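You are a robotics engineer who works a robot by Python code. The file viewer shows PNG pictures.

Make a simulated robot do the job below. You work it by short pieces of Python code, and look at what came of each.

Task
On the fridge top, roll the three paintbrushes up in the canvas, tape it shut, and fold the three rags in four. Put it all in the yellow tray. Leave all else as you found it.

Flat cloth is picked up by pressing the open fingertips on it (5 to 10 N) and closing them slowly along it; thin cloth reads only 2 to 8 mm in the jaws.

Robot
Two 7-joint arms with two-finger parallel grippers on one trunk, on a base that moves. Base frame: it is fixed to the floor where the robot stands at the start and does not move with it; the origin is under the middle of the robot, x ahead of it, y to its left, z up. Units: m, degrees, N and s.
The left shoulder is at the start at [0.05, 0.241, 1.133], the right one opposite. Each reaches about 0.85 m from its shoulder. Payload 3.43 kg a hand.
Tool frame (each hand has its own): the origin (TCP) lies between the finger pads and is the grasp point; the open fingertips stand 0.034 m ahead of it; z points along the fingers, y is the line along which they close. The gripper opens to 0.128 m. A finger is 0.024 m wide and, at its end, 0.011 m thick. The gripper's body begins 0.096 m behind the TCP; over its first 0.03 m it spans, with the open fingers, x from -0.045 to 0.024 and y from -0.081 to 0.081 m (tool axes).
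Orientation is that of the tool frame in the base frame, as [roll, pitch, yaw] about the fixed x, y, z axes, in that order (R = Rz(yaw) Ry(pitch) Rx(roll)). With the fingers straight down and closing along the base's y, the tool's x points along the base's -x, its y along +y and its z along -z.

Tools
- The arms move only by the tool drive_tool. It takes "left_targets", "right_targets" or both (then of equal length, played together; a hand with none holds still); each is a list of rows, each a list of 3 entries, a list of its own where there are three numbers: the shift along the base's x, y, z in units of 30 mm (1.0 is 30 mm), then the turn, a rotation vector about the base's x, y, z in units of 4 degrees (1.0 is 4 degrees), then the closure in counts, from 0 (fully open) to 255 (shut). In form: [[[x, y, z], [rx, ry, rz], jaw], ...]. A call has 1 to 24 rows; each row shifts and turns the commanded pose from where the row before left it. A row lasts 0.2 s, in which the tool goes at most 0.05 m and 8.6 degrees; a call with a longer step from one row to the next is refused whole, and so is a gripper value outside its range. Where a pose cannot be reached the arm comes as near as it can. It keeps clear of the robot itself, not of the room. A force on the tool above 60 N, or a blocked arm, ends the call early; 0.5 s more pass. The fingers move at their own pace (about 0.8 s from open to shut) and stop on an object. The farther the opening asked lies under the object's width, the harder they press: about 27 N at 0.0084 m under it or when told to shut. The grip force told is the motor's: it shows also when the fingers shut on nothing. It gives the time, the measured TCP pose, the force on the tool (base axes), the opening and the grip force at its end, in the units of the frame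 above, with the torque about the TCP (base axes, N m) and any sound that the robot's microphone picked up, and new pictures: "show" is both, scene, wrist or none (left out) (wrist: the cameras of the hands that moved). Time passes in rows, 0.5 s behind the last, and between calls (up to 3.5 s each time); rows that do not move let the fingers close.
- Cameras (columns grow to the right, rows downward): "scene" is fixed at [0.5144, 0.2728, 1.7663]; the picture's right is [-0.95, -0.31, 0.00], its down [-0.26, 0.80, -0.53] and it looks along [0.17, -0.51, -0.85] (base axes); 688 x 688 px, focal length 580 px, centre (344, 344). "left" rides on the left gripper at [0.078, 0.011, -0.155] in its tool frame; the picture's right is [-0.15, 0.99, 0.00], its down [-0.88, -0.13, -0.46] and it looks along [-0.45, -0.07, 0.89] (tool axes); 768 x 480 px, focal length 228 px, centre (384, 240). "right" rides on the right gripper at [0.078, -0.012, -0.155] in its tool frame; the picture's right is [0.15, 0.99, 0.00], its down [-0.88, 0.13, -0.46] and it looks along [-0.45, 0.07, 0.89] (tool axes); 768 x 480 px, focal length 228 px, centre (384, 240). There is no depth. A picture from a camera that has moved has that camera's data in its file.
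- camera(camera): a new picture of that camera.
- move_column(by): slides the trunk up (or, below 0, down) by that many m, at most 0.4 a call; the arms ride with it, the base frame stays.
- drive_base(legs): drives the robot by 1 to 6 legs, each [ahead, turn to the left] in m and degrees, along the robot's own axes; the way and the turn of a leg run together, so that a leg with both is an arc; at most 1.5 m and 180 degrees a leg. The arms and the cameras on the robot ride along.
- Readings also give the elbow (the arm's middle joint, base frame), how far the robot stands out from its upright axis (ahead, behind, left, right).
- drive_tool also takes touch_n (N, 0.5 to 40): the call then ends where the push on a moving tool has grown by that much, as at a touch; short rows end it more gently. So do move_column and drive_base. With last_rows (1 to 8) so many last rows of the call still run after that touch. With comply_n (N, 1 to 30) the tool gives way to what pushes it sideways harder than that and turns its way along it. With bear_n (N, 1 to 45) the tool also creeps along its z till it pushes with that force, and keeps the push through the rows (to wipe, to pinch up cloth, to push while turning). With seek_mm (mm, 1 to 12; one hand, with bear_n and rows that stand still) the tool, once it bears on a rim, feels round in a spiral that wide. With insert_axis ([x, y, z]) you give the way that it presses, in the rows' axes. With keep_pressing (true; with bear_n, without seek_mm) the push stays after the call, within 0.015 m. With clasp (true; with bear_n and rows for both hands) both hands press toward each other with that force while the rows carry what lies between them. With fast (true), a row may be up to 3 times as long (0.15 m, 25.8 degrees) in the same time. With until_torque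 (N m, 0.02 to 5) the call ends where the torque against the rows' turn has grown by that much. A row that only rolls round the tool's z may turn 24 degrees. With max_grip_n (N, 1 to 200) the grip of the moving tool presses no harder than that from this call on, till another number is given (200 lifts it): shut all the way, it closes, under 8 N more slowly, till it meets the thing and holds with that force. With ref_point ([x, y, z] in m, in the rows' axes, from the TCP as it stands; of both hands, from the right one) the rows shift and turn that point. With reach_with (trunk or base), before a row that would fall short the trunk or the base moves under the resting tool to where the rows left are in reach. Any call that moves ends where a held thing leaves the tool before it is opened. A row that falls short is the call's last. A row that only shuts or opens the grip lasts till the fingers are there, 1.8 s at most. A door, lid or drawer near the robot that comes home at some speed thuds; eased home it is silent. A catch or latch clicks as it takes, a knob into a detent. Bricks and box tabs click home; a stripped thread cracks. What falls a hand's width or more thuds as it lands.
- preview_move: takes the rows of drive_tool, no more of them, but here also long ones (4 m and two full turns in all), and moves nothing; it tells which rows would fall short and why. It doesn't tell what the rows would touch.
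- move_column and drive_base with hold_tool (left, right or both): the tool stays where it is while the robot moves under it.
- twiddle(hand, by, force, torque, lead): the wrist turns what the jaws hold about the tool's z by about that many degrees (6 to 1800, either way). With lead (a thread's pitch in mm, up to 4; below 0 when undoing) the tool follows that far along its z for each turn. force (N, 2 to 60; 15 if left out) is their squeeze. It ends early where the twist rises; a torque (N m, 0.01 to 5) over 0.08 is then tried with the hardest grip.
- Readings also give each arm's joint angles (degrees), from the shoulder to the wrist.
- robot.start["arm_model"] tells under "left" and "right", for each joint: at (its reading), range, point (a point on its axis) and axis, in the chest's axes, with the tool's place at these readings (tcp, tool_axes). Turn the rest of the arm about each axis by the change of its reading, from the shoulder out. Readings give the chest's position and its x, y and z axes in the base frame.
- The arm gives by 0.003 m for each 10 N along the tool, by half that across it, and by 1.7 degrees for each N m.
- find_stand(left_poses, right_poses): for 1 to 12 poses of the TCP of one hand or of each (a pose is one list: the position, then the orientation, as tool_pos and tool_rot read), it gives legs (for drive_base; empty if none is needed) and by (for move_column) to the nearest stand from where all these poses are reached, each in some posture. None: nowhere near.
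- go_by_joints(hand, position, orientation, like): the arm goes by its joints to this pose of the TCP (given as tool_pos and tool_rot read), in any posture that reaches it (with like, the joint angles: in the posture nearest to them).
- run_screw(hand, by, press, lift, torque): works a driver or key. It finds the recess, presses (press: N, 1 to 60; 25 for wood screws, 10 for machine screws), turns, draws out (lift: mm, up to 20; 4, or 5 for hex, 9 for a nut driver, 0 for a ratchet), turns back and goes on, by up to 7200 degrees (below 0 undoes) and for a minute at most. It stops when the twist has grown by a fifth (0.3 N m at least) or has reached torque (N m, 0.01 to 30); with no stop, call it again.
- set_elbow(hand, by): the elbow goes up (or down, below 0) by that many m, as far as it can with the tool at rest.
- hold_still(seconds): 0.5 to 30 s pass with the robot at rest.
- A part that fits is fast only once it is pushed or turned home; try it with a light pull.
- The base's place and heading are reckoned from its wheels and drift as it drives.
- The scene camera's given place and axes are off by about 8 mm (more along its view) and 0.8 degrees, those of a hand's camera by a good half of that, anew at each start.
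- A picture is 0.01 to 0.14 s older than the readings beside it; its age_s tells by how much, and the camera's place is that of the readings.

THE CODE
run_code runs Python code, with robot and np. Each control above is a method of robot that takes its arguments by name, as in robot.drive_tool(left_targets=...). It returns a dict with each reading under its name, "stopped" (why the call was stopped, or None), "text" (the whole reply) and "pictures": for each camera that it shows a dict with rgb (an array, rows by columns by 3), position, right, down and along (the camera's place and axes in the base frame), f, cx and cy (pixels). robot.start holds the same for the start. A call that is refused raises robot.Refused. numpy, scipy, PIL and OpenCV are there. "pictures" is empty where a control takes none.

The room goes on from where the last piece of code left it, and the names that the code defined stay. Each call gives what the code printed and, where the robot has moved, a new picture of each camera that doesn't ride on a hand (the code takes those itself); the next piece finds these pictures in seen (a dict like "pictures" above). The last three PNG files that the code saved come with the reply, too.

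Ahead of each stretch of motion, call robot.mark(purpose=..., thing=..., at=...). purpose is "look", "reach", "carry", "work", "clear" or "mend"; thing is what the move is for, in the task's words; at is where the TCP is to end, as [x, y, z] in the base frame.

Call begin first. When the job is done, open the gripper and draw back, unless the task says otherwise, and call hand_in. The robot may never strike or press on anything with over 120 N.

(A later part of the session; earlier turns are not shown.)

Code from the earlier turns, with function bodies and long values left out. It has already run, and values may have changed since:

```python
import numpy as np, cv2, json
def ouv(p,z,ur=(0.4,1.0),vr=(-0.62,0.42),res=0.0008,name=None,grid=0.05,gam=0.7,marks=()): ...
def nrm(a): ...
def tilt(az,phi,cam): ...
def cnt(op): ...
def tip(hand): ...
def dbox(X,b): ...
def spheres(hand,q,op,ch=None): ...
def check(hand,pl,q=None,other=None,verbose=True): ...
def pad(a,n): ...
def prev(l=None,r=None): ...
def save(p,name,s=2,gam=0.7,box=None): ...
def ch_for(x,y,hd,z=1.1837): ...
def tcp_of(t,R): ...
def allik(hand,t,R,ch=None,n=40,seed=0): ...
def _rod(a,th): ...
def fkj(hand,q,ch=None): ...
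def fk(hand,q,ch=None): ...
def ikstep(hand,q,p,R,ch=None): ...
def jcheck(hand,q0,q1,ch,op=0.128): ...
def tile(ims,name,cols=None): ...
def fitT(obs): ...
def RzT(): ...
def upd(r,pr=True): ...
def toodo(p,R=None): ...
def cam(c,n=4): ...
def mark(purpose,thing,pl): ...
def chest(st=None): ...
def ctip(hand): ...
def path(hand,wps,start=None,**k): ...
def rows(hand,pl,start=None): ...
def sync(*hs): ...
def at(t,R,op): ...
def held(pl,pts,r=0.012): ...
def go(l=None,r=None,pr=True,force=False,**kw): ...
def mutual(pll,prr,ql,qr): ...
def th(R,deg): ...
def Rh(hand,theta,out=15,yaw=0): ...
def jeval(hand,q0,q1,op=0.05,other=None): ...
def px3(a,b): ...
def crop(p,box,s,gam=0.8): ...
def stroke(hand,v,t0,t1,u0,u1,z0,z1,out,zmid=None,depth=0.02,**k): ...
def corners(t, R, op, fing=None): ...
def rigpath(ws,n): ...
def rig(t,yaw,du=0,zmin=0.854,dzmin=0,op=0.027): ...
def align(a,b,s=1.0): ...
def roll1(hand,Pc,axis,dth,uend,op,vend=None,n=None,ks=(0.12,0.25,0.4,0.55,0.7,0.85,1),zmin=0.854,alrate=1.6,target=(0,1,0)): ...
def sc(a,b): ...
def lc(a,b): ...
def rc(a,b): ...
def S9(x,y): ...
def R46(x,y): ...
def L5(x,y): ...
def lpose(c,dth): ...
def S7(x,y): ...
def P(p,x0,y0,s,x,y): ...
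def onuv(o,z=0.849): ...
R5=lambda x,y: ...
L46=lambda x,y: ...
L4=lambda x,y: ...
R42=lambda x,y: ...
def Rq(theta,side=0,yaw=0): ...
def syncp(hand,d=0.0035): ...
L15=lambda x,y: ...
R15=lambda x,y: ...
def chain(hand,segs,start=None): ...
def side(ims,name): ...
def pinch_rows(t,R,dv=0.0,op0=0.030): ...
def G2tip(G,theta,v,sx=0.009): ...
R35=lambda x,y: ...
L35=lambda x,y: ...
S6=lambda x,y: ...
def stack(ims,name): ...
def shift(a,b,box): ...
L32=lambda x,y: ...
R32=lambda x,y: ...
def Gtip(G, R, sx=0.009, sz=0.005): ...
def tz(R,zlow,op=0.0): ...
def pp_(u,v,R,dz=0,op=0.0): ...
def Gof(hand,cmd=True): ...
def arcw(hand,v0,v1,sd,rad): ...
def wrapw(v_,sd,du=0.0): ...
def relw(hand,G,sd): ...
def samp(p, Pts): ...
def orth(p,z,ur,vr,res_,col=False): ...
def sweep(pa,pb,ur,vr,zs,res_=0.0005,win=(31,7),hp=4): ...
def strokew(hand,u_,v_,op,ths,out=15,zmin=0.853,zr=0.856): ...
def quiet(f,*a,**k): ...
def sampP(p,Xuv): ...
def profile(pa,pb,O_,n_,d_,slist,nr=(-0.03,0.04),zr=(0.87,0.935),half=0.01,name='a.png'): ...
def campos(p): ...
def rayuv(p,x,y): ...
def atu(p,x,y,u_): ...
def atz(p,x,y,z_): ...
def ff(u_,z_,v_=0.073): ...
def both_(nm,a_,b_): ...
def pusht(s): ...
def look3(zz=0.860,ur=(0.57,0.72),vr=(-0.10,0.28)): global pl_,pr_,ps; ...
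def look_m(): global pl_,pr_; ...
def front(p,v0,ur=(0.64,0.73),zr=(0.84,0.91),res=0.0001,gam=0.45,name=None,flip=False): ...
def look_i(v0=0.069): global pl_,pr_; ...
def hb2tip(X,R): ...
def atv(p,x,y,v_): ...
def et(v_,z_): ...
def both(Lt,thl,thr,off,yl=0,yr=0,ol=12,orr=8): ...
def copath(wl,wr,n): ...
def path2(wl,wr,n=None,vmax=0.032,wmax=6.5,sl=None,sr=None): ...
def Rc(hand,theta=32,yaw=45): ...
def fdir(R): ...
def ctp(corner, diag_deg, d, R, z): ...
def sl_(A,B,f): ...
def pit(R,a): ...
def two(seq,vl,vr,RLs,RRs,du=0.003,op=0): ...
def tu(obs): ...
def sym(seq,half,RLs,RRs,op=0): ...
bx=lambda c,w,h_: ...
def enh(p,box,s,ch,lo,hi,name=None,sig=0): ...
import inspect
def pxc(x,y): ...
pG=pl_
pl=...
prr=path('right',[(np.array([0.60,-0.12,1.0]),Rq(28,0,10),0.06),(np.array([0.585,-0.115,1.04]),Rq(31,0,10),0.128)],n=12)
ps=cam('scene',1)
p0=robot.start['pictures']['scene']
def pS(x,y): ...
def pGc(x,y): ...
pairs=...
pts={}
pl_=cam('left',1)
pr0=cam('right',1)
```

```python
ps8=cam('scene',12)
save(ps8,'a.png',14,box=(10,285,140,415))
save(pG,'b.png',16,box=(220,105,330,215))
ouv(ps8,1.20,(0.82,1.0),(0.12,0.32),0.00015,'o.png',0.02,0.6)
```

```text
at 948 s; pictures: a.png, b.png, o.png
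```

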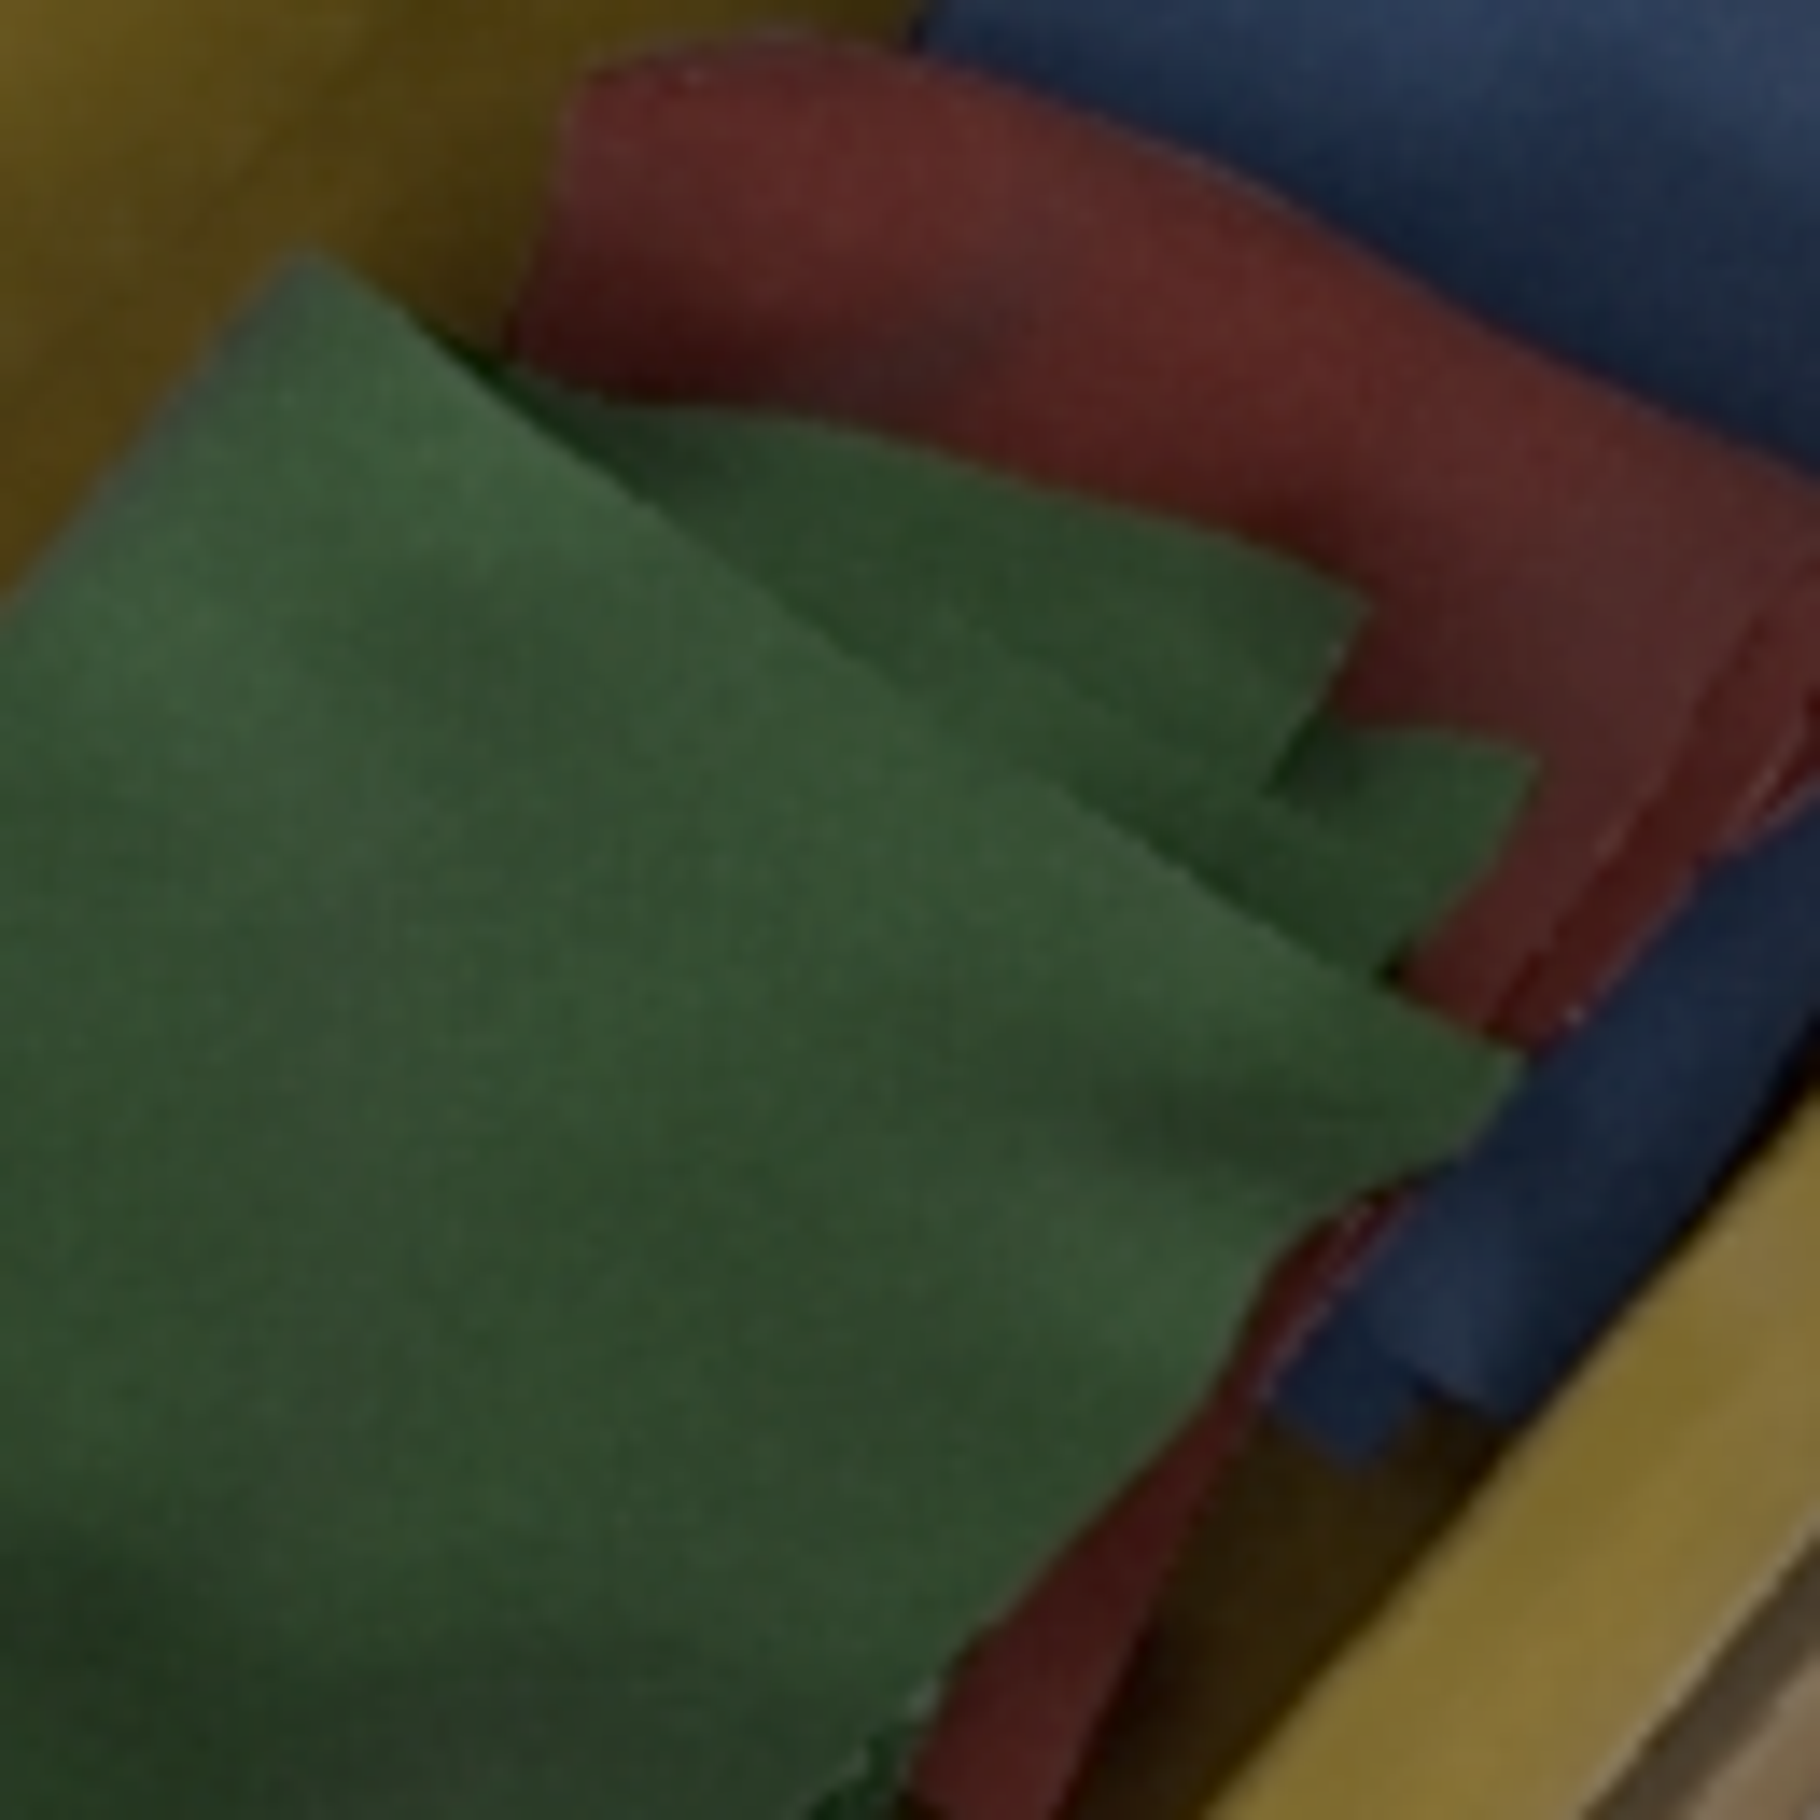

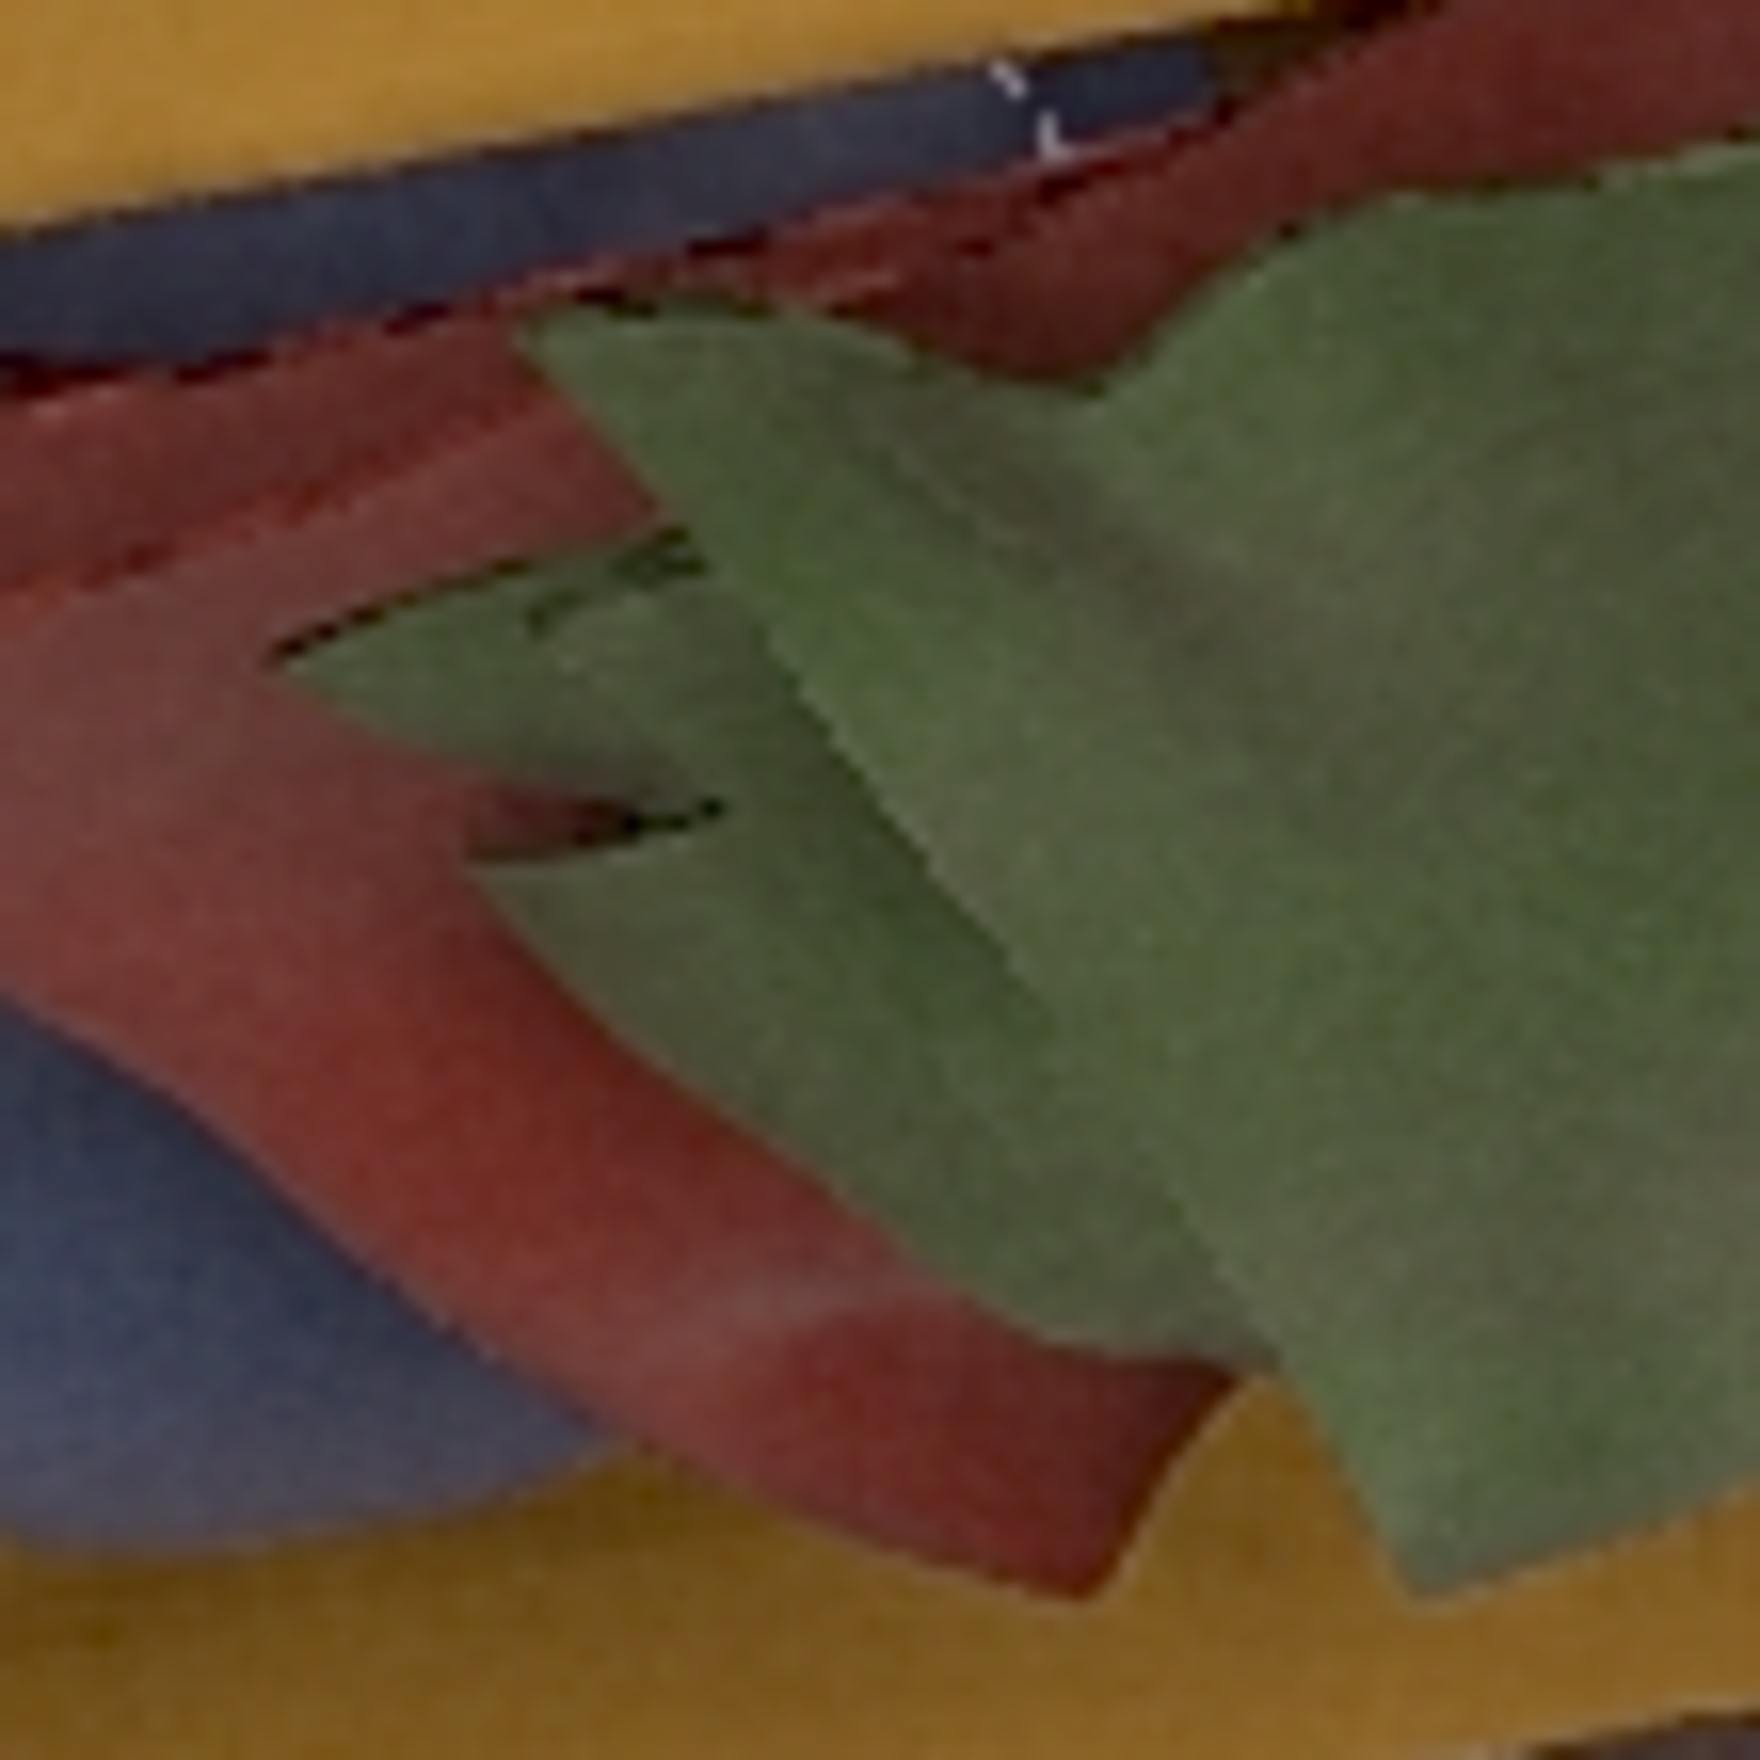

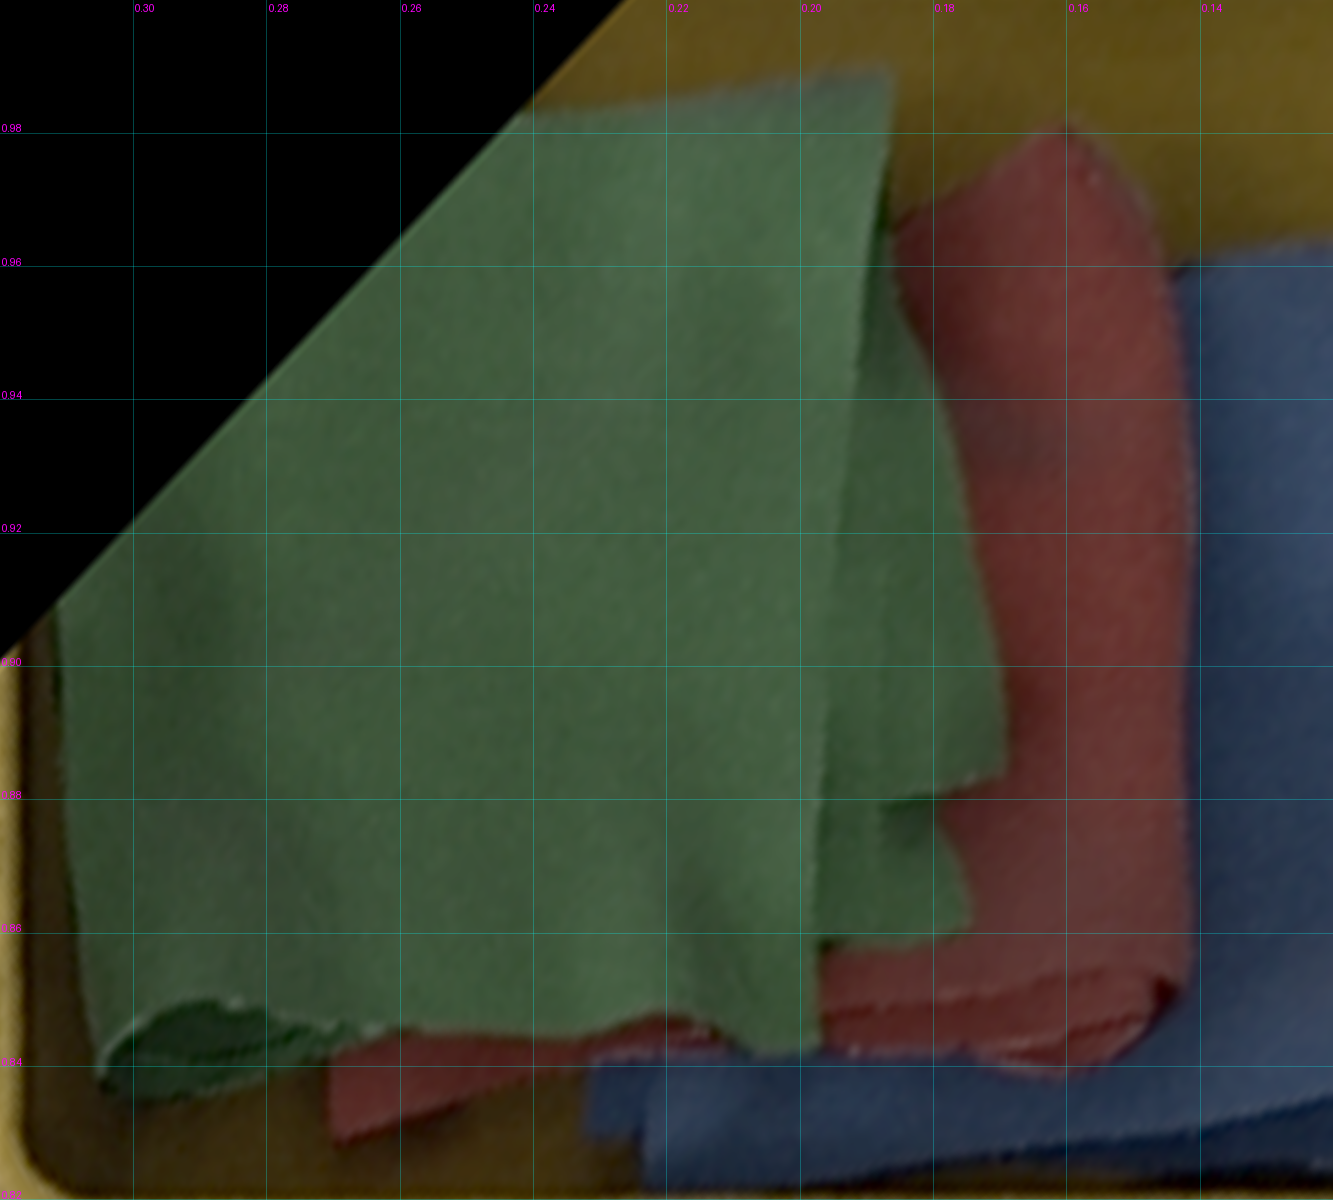

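```python
pa=path('left',[(np.array([0.725,0.24,1.245]),Rq(48,0,0),0.07),(np.array([0.80,0.228,1.275]),Rq(51,0,0),0.02),(np.array([0.87,0.22,1.255]),Rq(51,0,0),0.0),(np.array([0.898,0.218,1.222]),Rq(50,0,0),0.0)],vmax=0.025)
print(len(pa)); check('left',pa)
pz=path('left',[(np.array([0.898,0.218,1.204]),Rq(50,0,0),0.0),(np.array([0.912,0.204,1.204]),Rq(50,0,0),0.0)],start=(np.array([0.898,0.218,1.222]),Rq(50,0,0),0.0),n=6)
check('left',pa+pz)
```

```text
15
left 15 rows err 0.0001 q_end [102, 17, -75, 52, 61, -68, 33] elb [0.44 0.35 1.29] wrist [0.69 0.22 1.4 ]
   near: {'traywall': (0.038, 'fing', 14)}
left 21 rows err 0.0001 q_end [100, 13, -76, 47, 61, -65, 32] elb [0.45 0.33 1.28] wrist [0.71 0.2  1.38]
   near: {'traywall': (0.024, 'fing', 17)}
at 948 s; pictures: none, as the robot has not moved
```

```python
mark('mend','green rag',pa)
r=go(l=pa)
ps=cam('scene',1); pl_=cam('left',3)
save(pl_,'c.png',7,box=(270,90,520,270))
F0=np.array(r['left']['force'] if 'left' in r and isinstance(r['left'],dict) and 'force' in r['left'] else [0,0,0]); print([k for k in r.keys()])
```

```text
left tip [0.8988 0.2177 1.222 ] z [ 0.77 -0.   -0.64] x [-0.64  0.   -0.77] open 0.0 g 21.2 F [-1.8  2.   0. ] elb [0.44 0.35 1.29] q [101, 17, -75, 52, 62, -68, 32]
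right tip [ 0.5838 -0.1144  1.0403] z [ 0.5   0.09 -0.86] x [-0.85 -0.15 -0.51] open 0.1276 g 0.2 F [-2.7 -2.2  1.3] elb [ 0.4  -0.44  1.27] q [102, 52, -92, 133, 71, -82, 76]
t 951.0 chest [ 0.1193 -0.0014  1.2249]
  > left joints allow a turn about the tool's z of: [200.0, -150.0]
  > stops so far: 1
['stopped', 'text', 'clock', 'left_tool_pos', 'left_tool_rot', 'left_force', 'left_moment', 'left_opening', 'left_grasp_force', 'left_joint angles', 'left_elbow', 'right_tool_pos', 'right_tool_rot', 'right_force', 'right_moment', 'right_opening', 'right_grasp_force', 'right_joint angles', 'right_elbow', "left joints allow a turn about the tool's z of", 'trunk travel left (down, up)', 'robot x, y, heading', 'stands out', 'chest position', 'chest axes', 'stops so far', 'pictures']
at 951 s; pictures: scene, c.png
```

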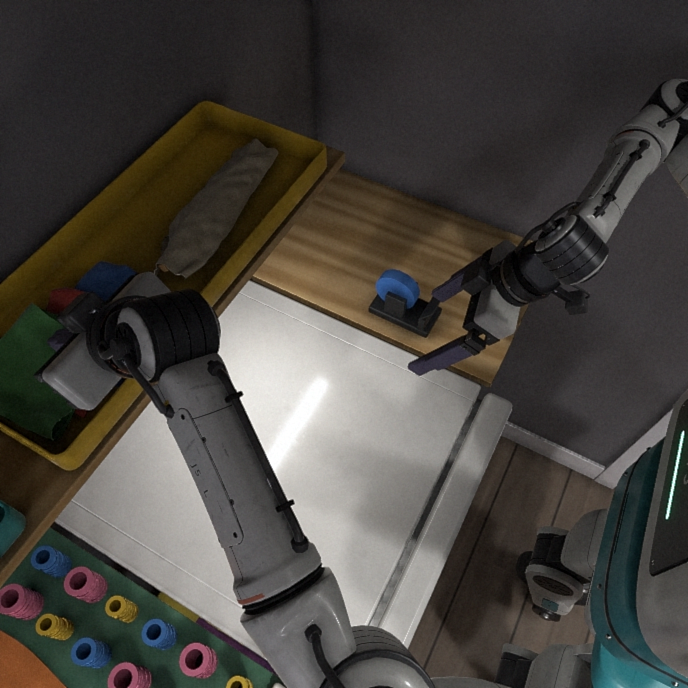

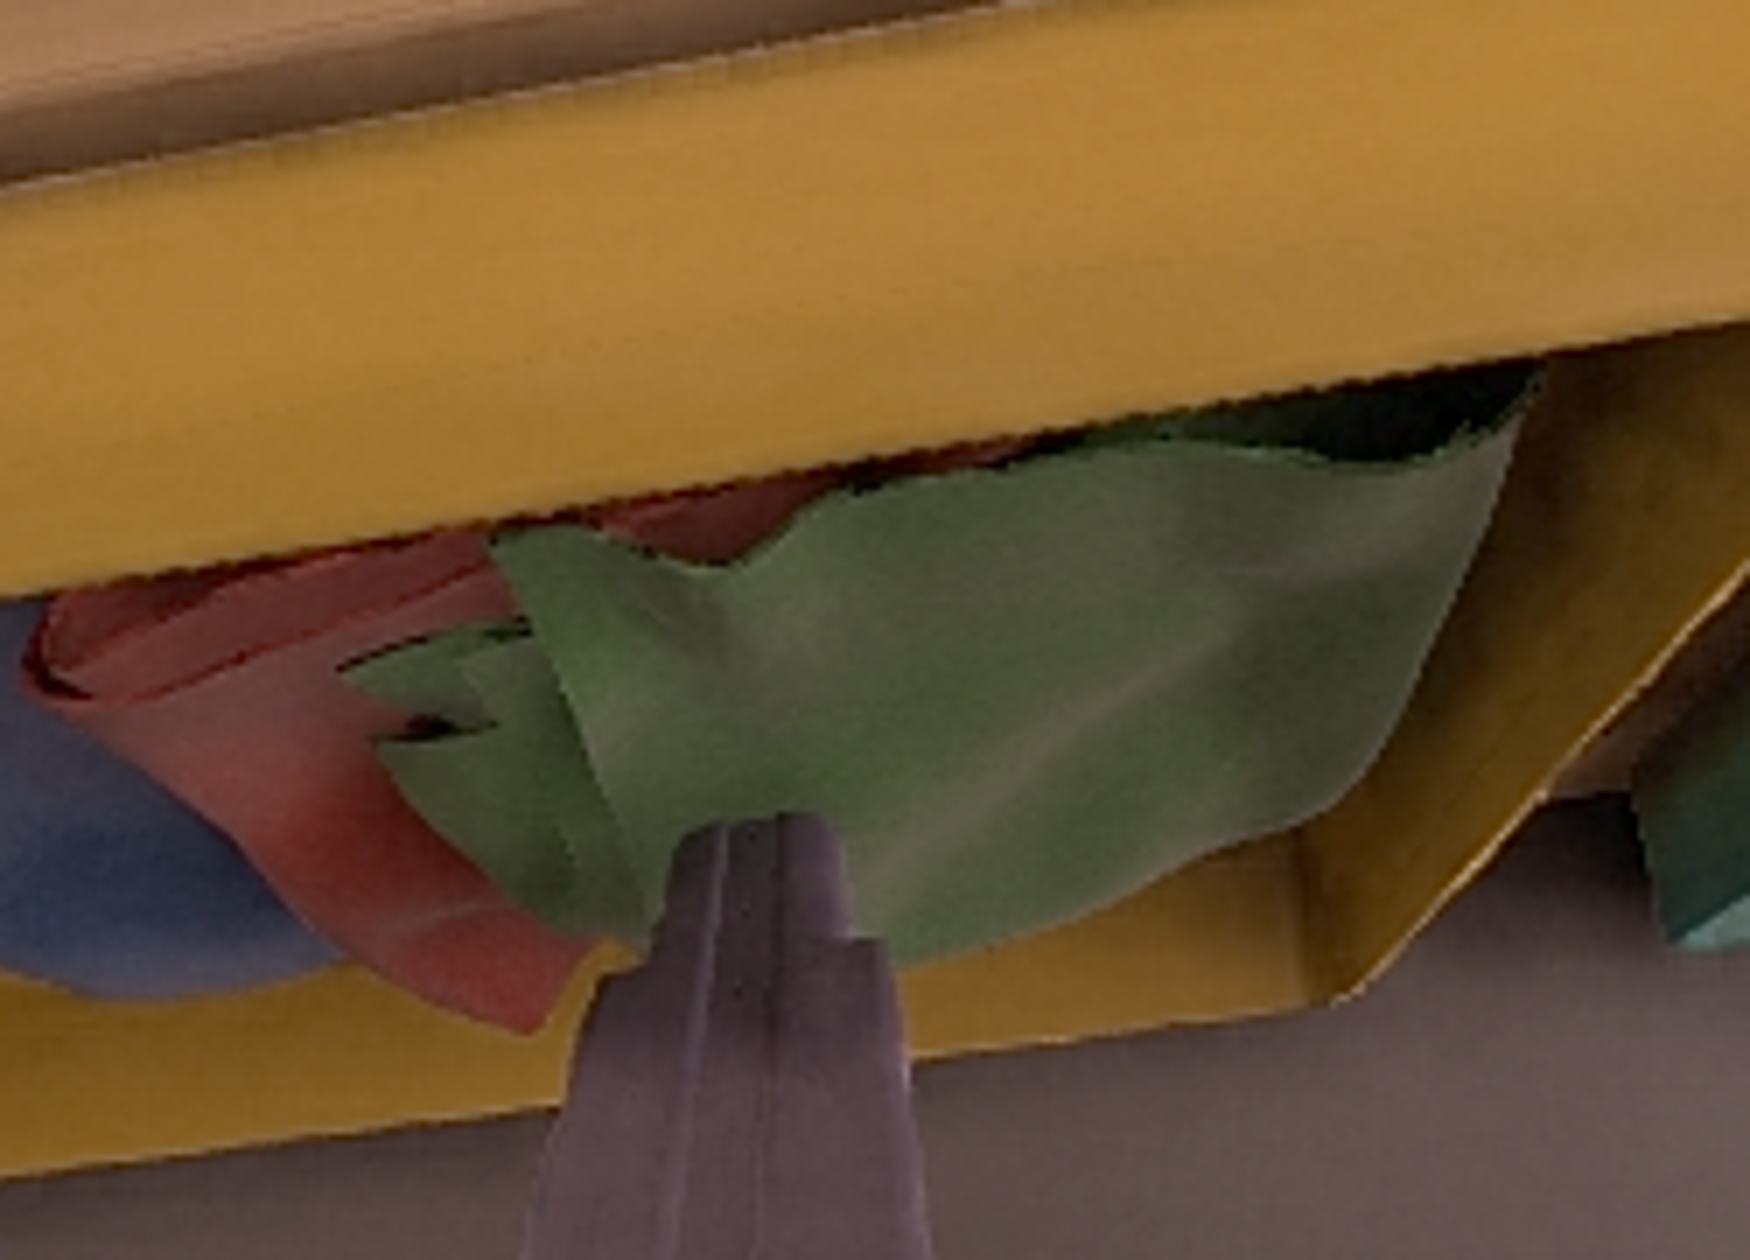

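```python
pH=pl_
R5=Rq(50,0,0)
pz=path('left',[(np.array([0.898,0.218,1.207]),R5,0.0)],n=6)
mark('mend','green rag',pz)
r=go(l=pz,touch_n=5)
print(r['stopped'],r['left_force'])
pl_=cam('left',3)
save(pl_,'c.png',7,box=(270,90,520,270))
```

```text
left tip [0.8983 0.2177 1.2069] z [ 0.77 -0.   -0.64] x [-0.64  0.   -0.77] open 0.0 g 20.4 F [-1.2  1.7  0.8] elb [0.44 0.36 1.28] q [100, 18, -76, 54, 60, -67, 34]
right tip [ 0.5838 -0.1144  1.0403] z [ 0.5   0.09 -0.86] x [-0.85 -0.15 -0.51] open 0.1276 g 0.0 F [-2.7 -2.2  1.3] elb [ 0.4  -0.44  1.27] q [102, 52, -92, 133, 71, -82, 76]
t 952.7 chest [ 0.1192 -0.0015  1.2249]
  > left joints allow a turn about the tool's z of: [210.0, -180.0]
  > stops so far: 1
None [-0.9, 1.9, 0.8]
at 953 s; pictures: scene, c.png
```

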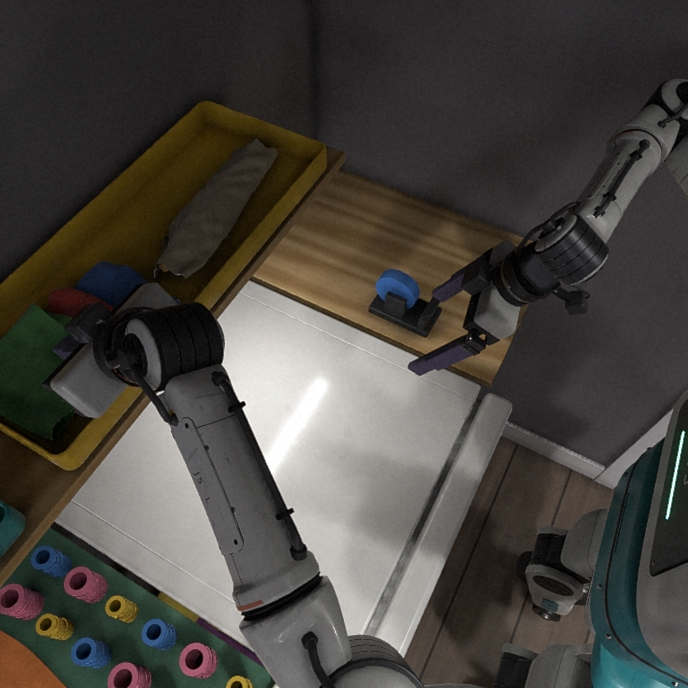

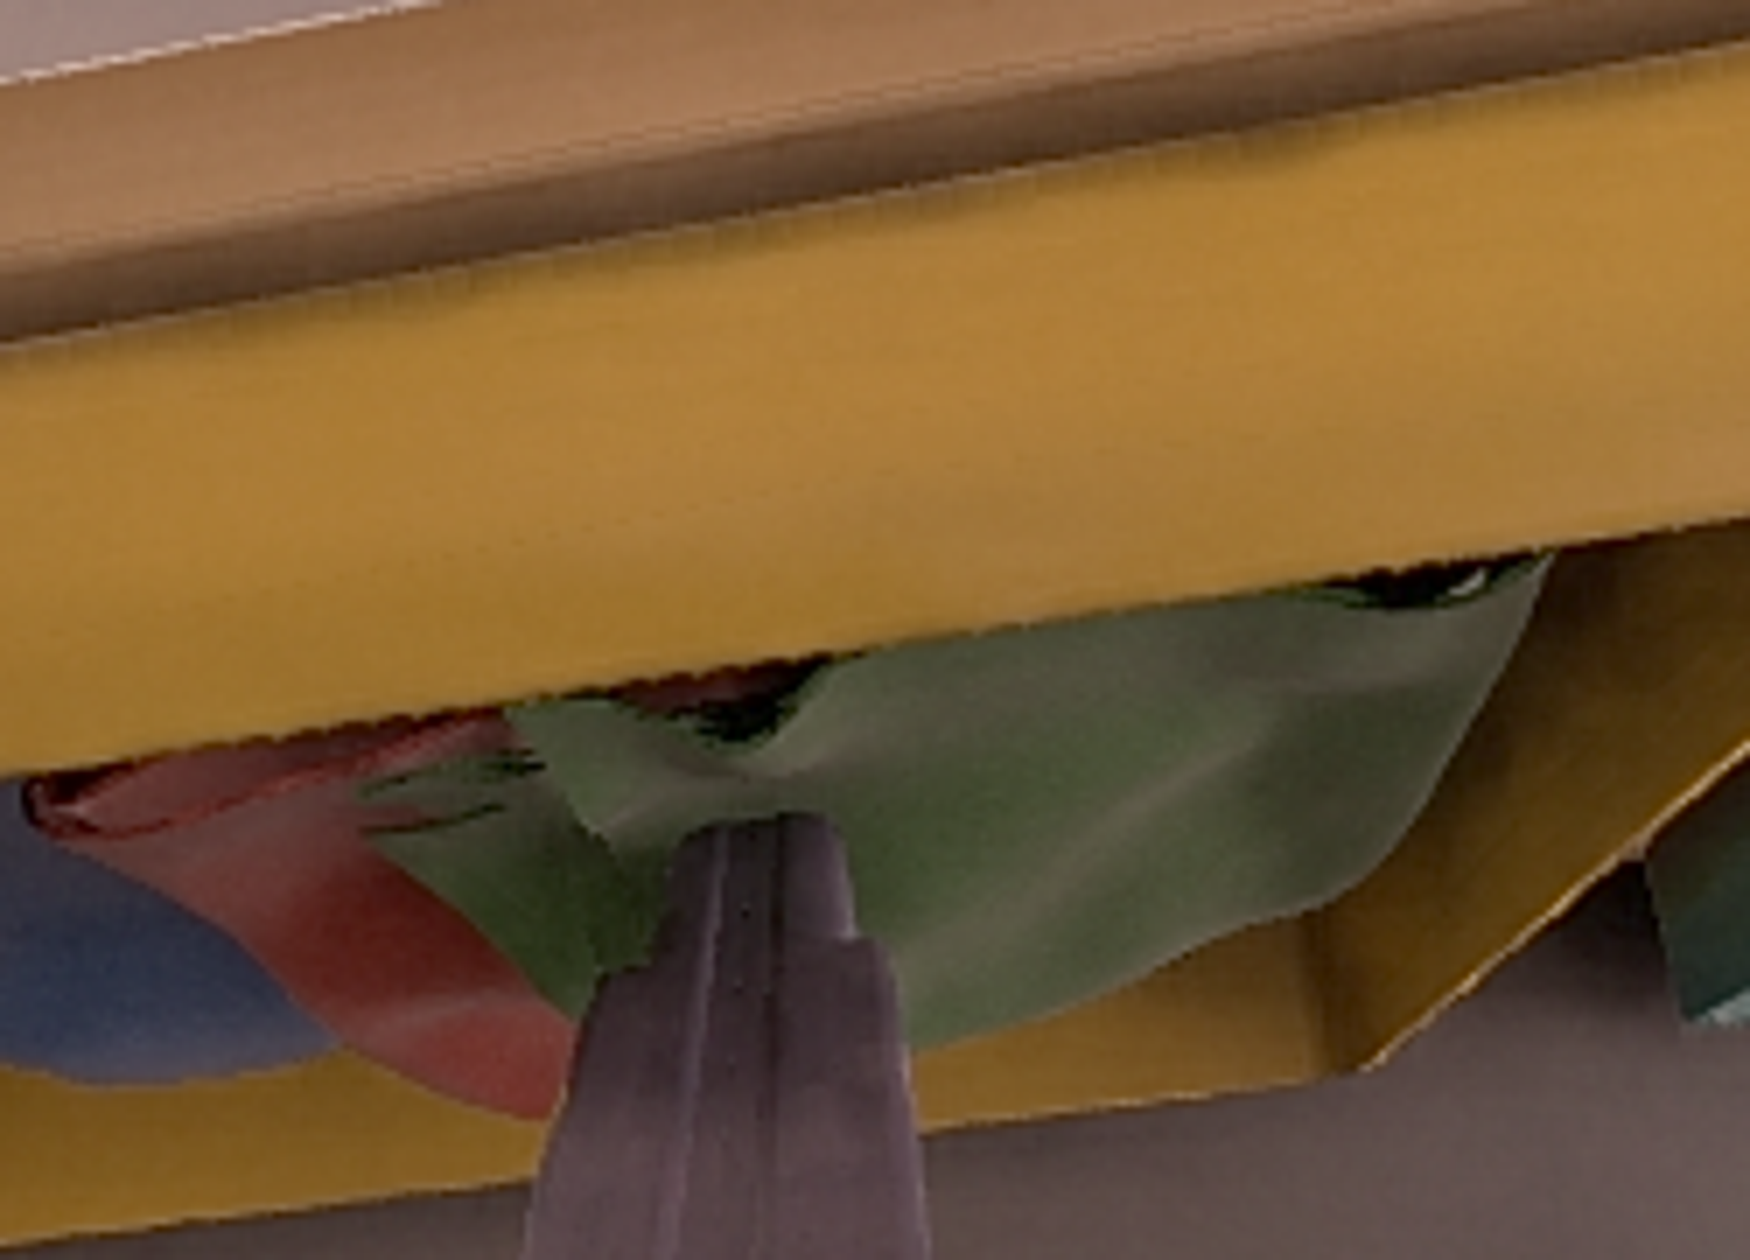

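```python
pI=pl_
pd=path('left',[(np.array([0.904,0.211,1.2065]),R5,0.0)],n=4)
mark('mend','green rag',pd)
r=go(l=pd)
pl_=cam('left',3)
ouv(pI,1.20,(0.83,1.0),(0.12,0.32),0.0002,'o1.png',0.02,0.7)
ouv(pl_,1.20,(0.83,1.0),(0.12,0.32),0.0002,'o2.png',0.02,0.7)
save(pl_,'c.png',7,box=(270,90,520,270))
```

```text
left tip [0.904  0.21   1.2061] z [ 0.77 -0.   -0.64] x [-0.64  0.   -0.77] open 0.0 g 20.7 F [-2.1  3.4 -0.2] elb [0.45 0.35 1.28] q [100, 16, -76, 51, 60, -66, 33]
right tip [ 0.5837 -0.1143  1.0403] z [ 0.5   0.09 -0.86] x [-0.85 -0.15 -0.51] open 0.1276 g 0.0 F [-2.6 -2.2  1.2] elb [ 0.4  -0.44  1.27] q [102, 52, -92, 133, 71, -82, 76]
t 953.9 chest [ 0.1192 -0.0014  1.2249]
  > left joints allow a turn about the tool's z of: [210.0, -170.0]
  > stops so far: 1
at 954 s; pictures: scene, o1.png, o2.png, c.png
```

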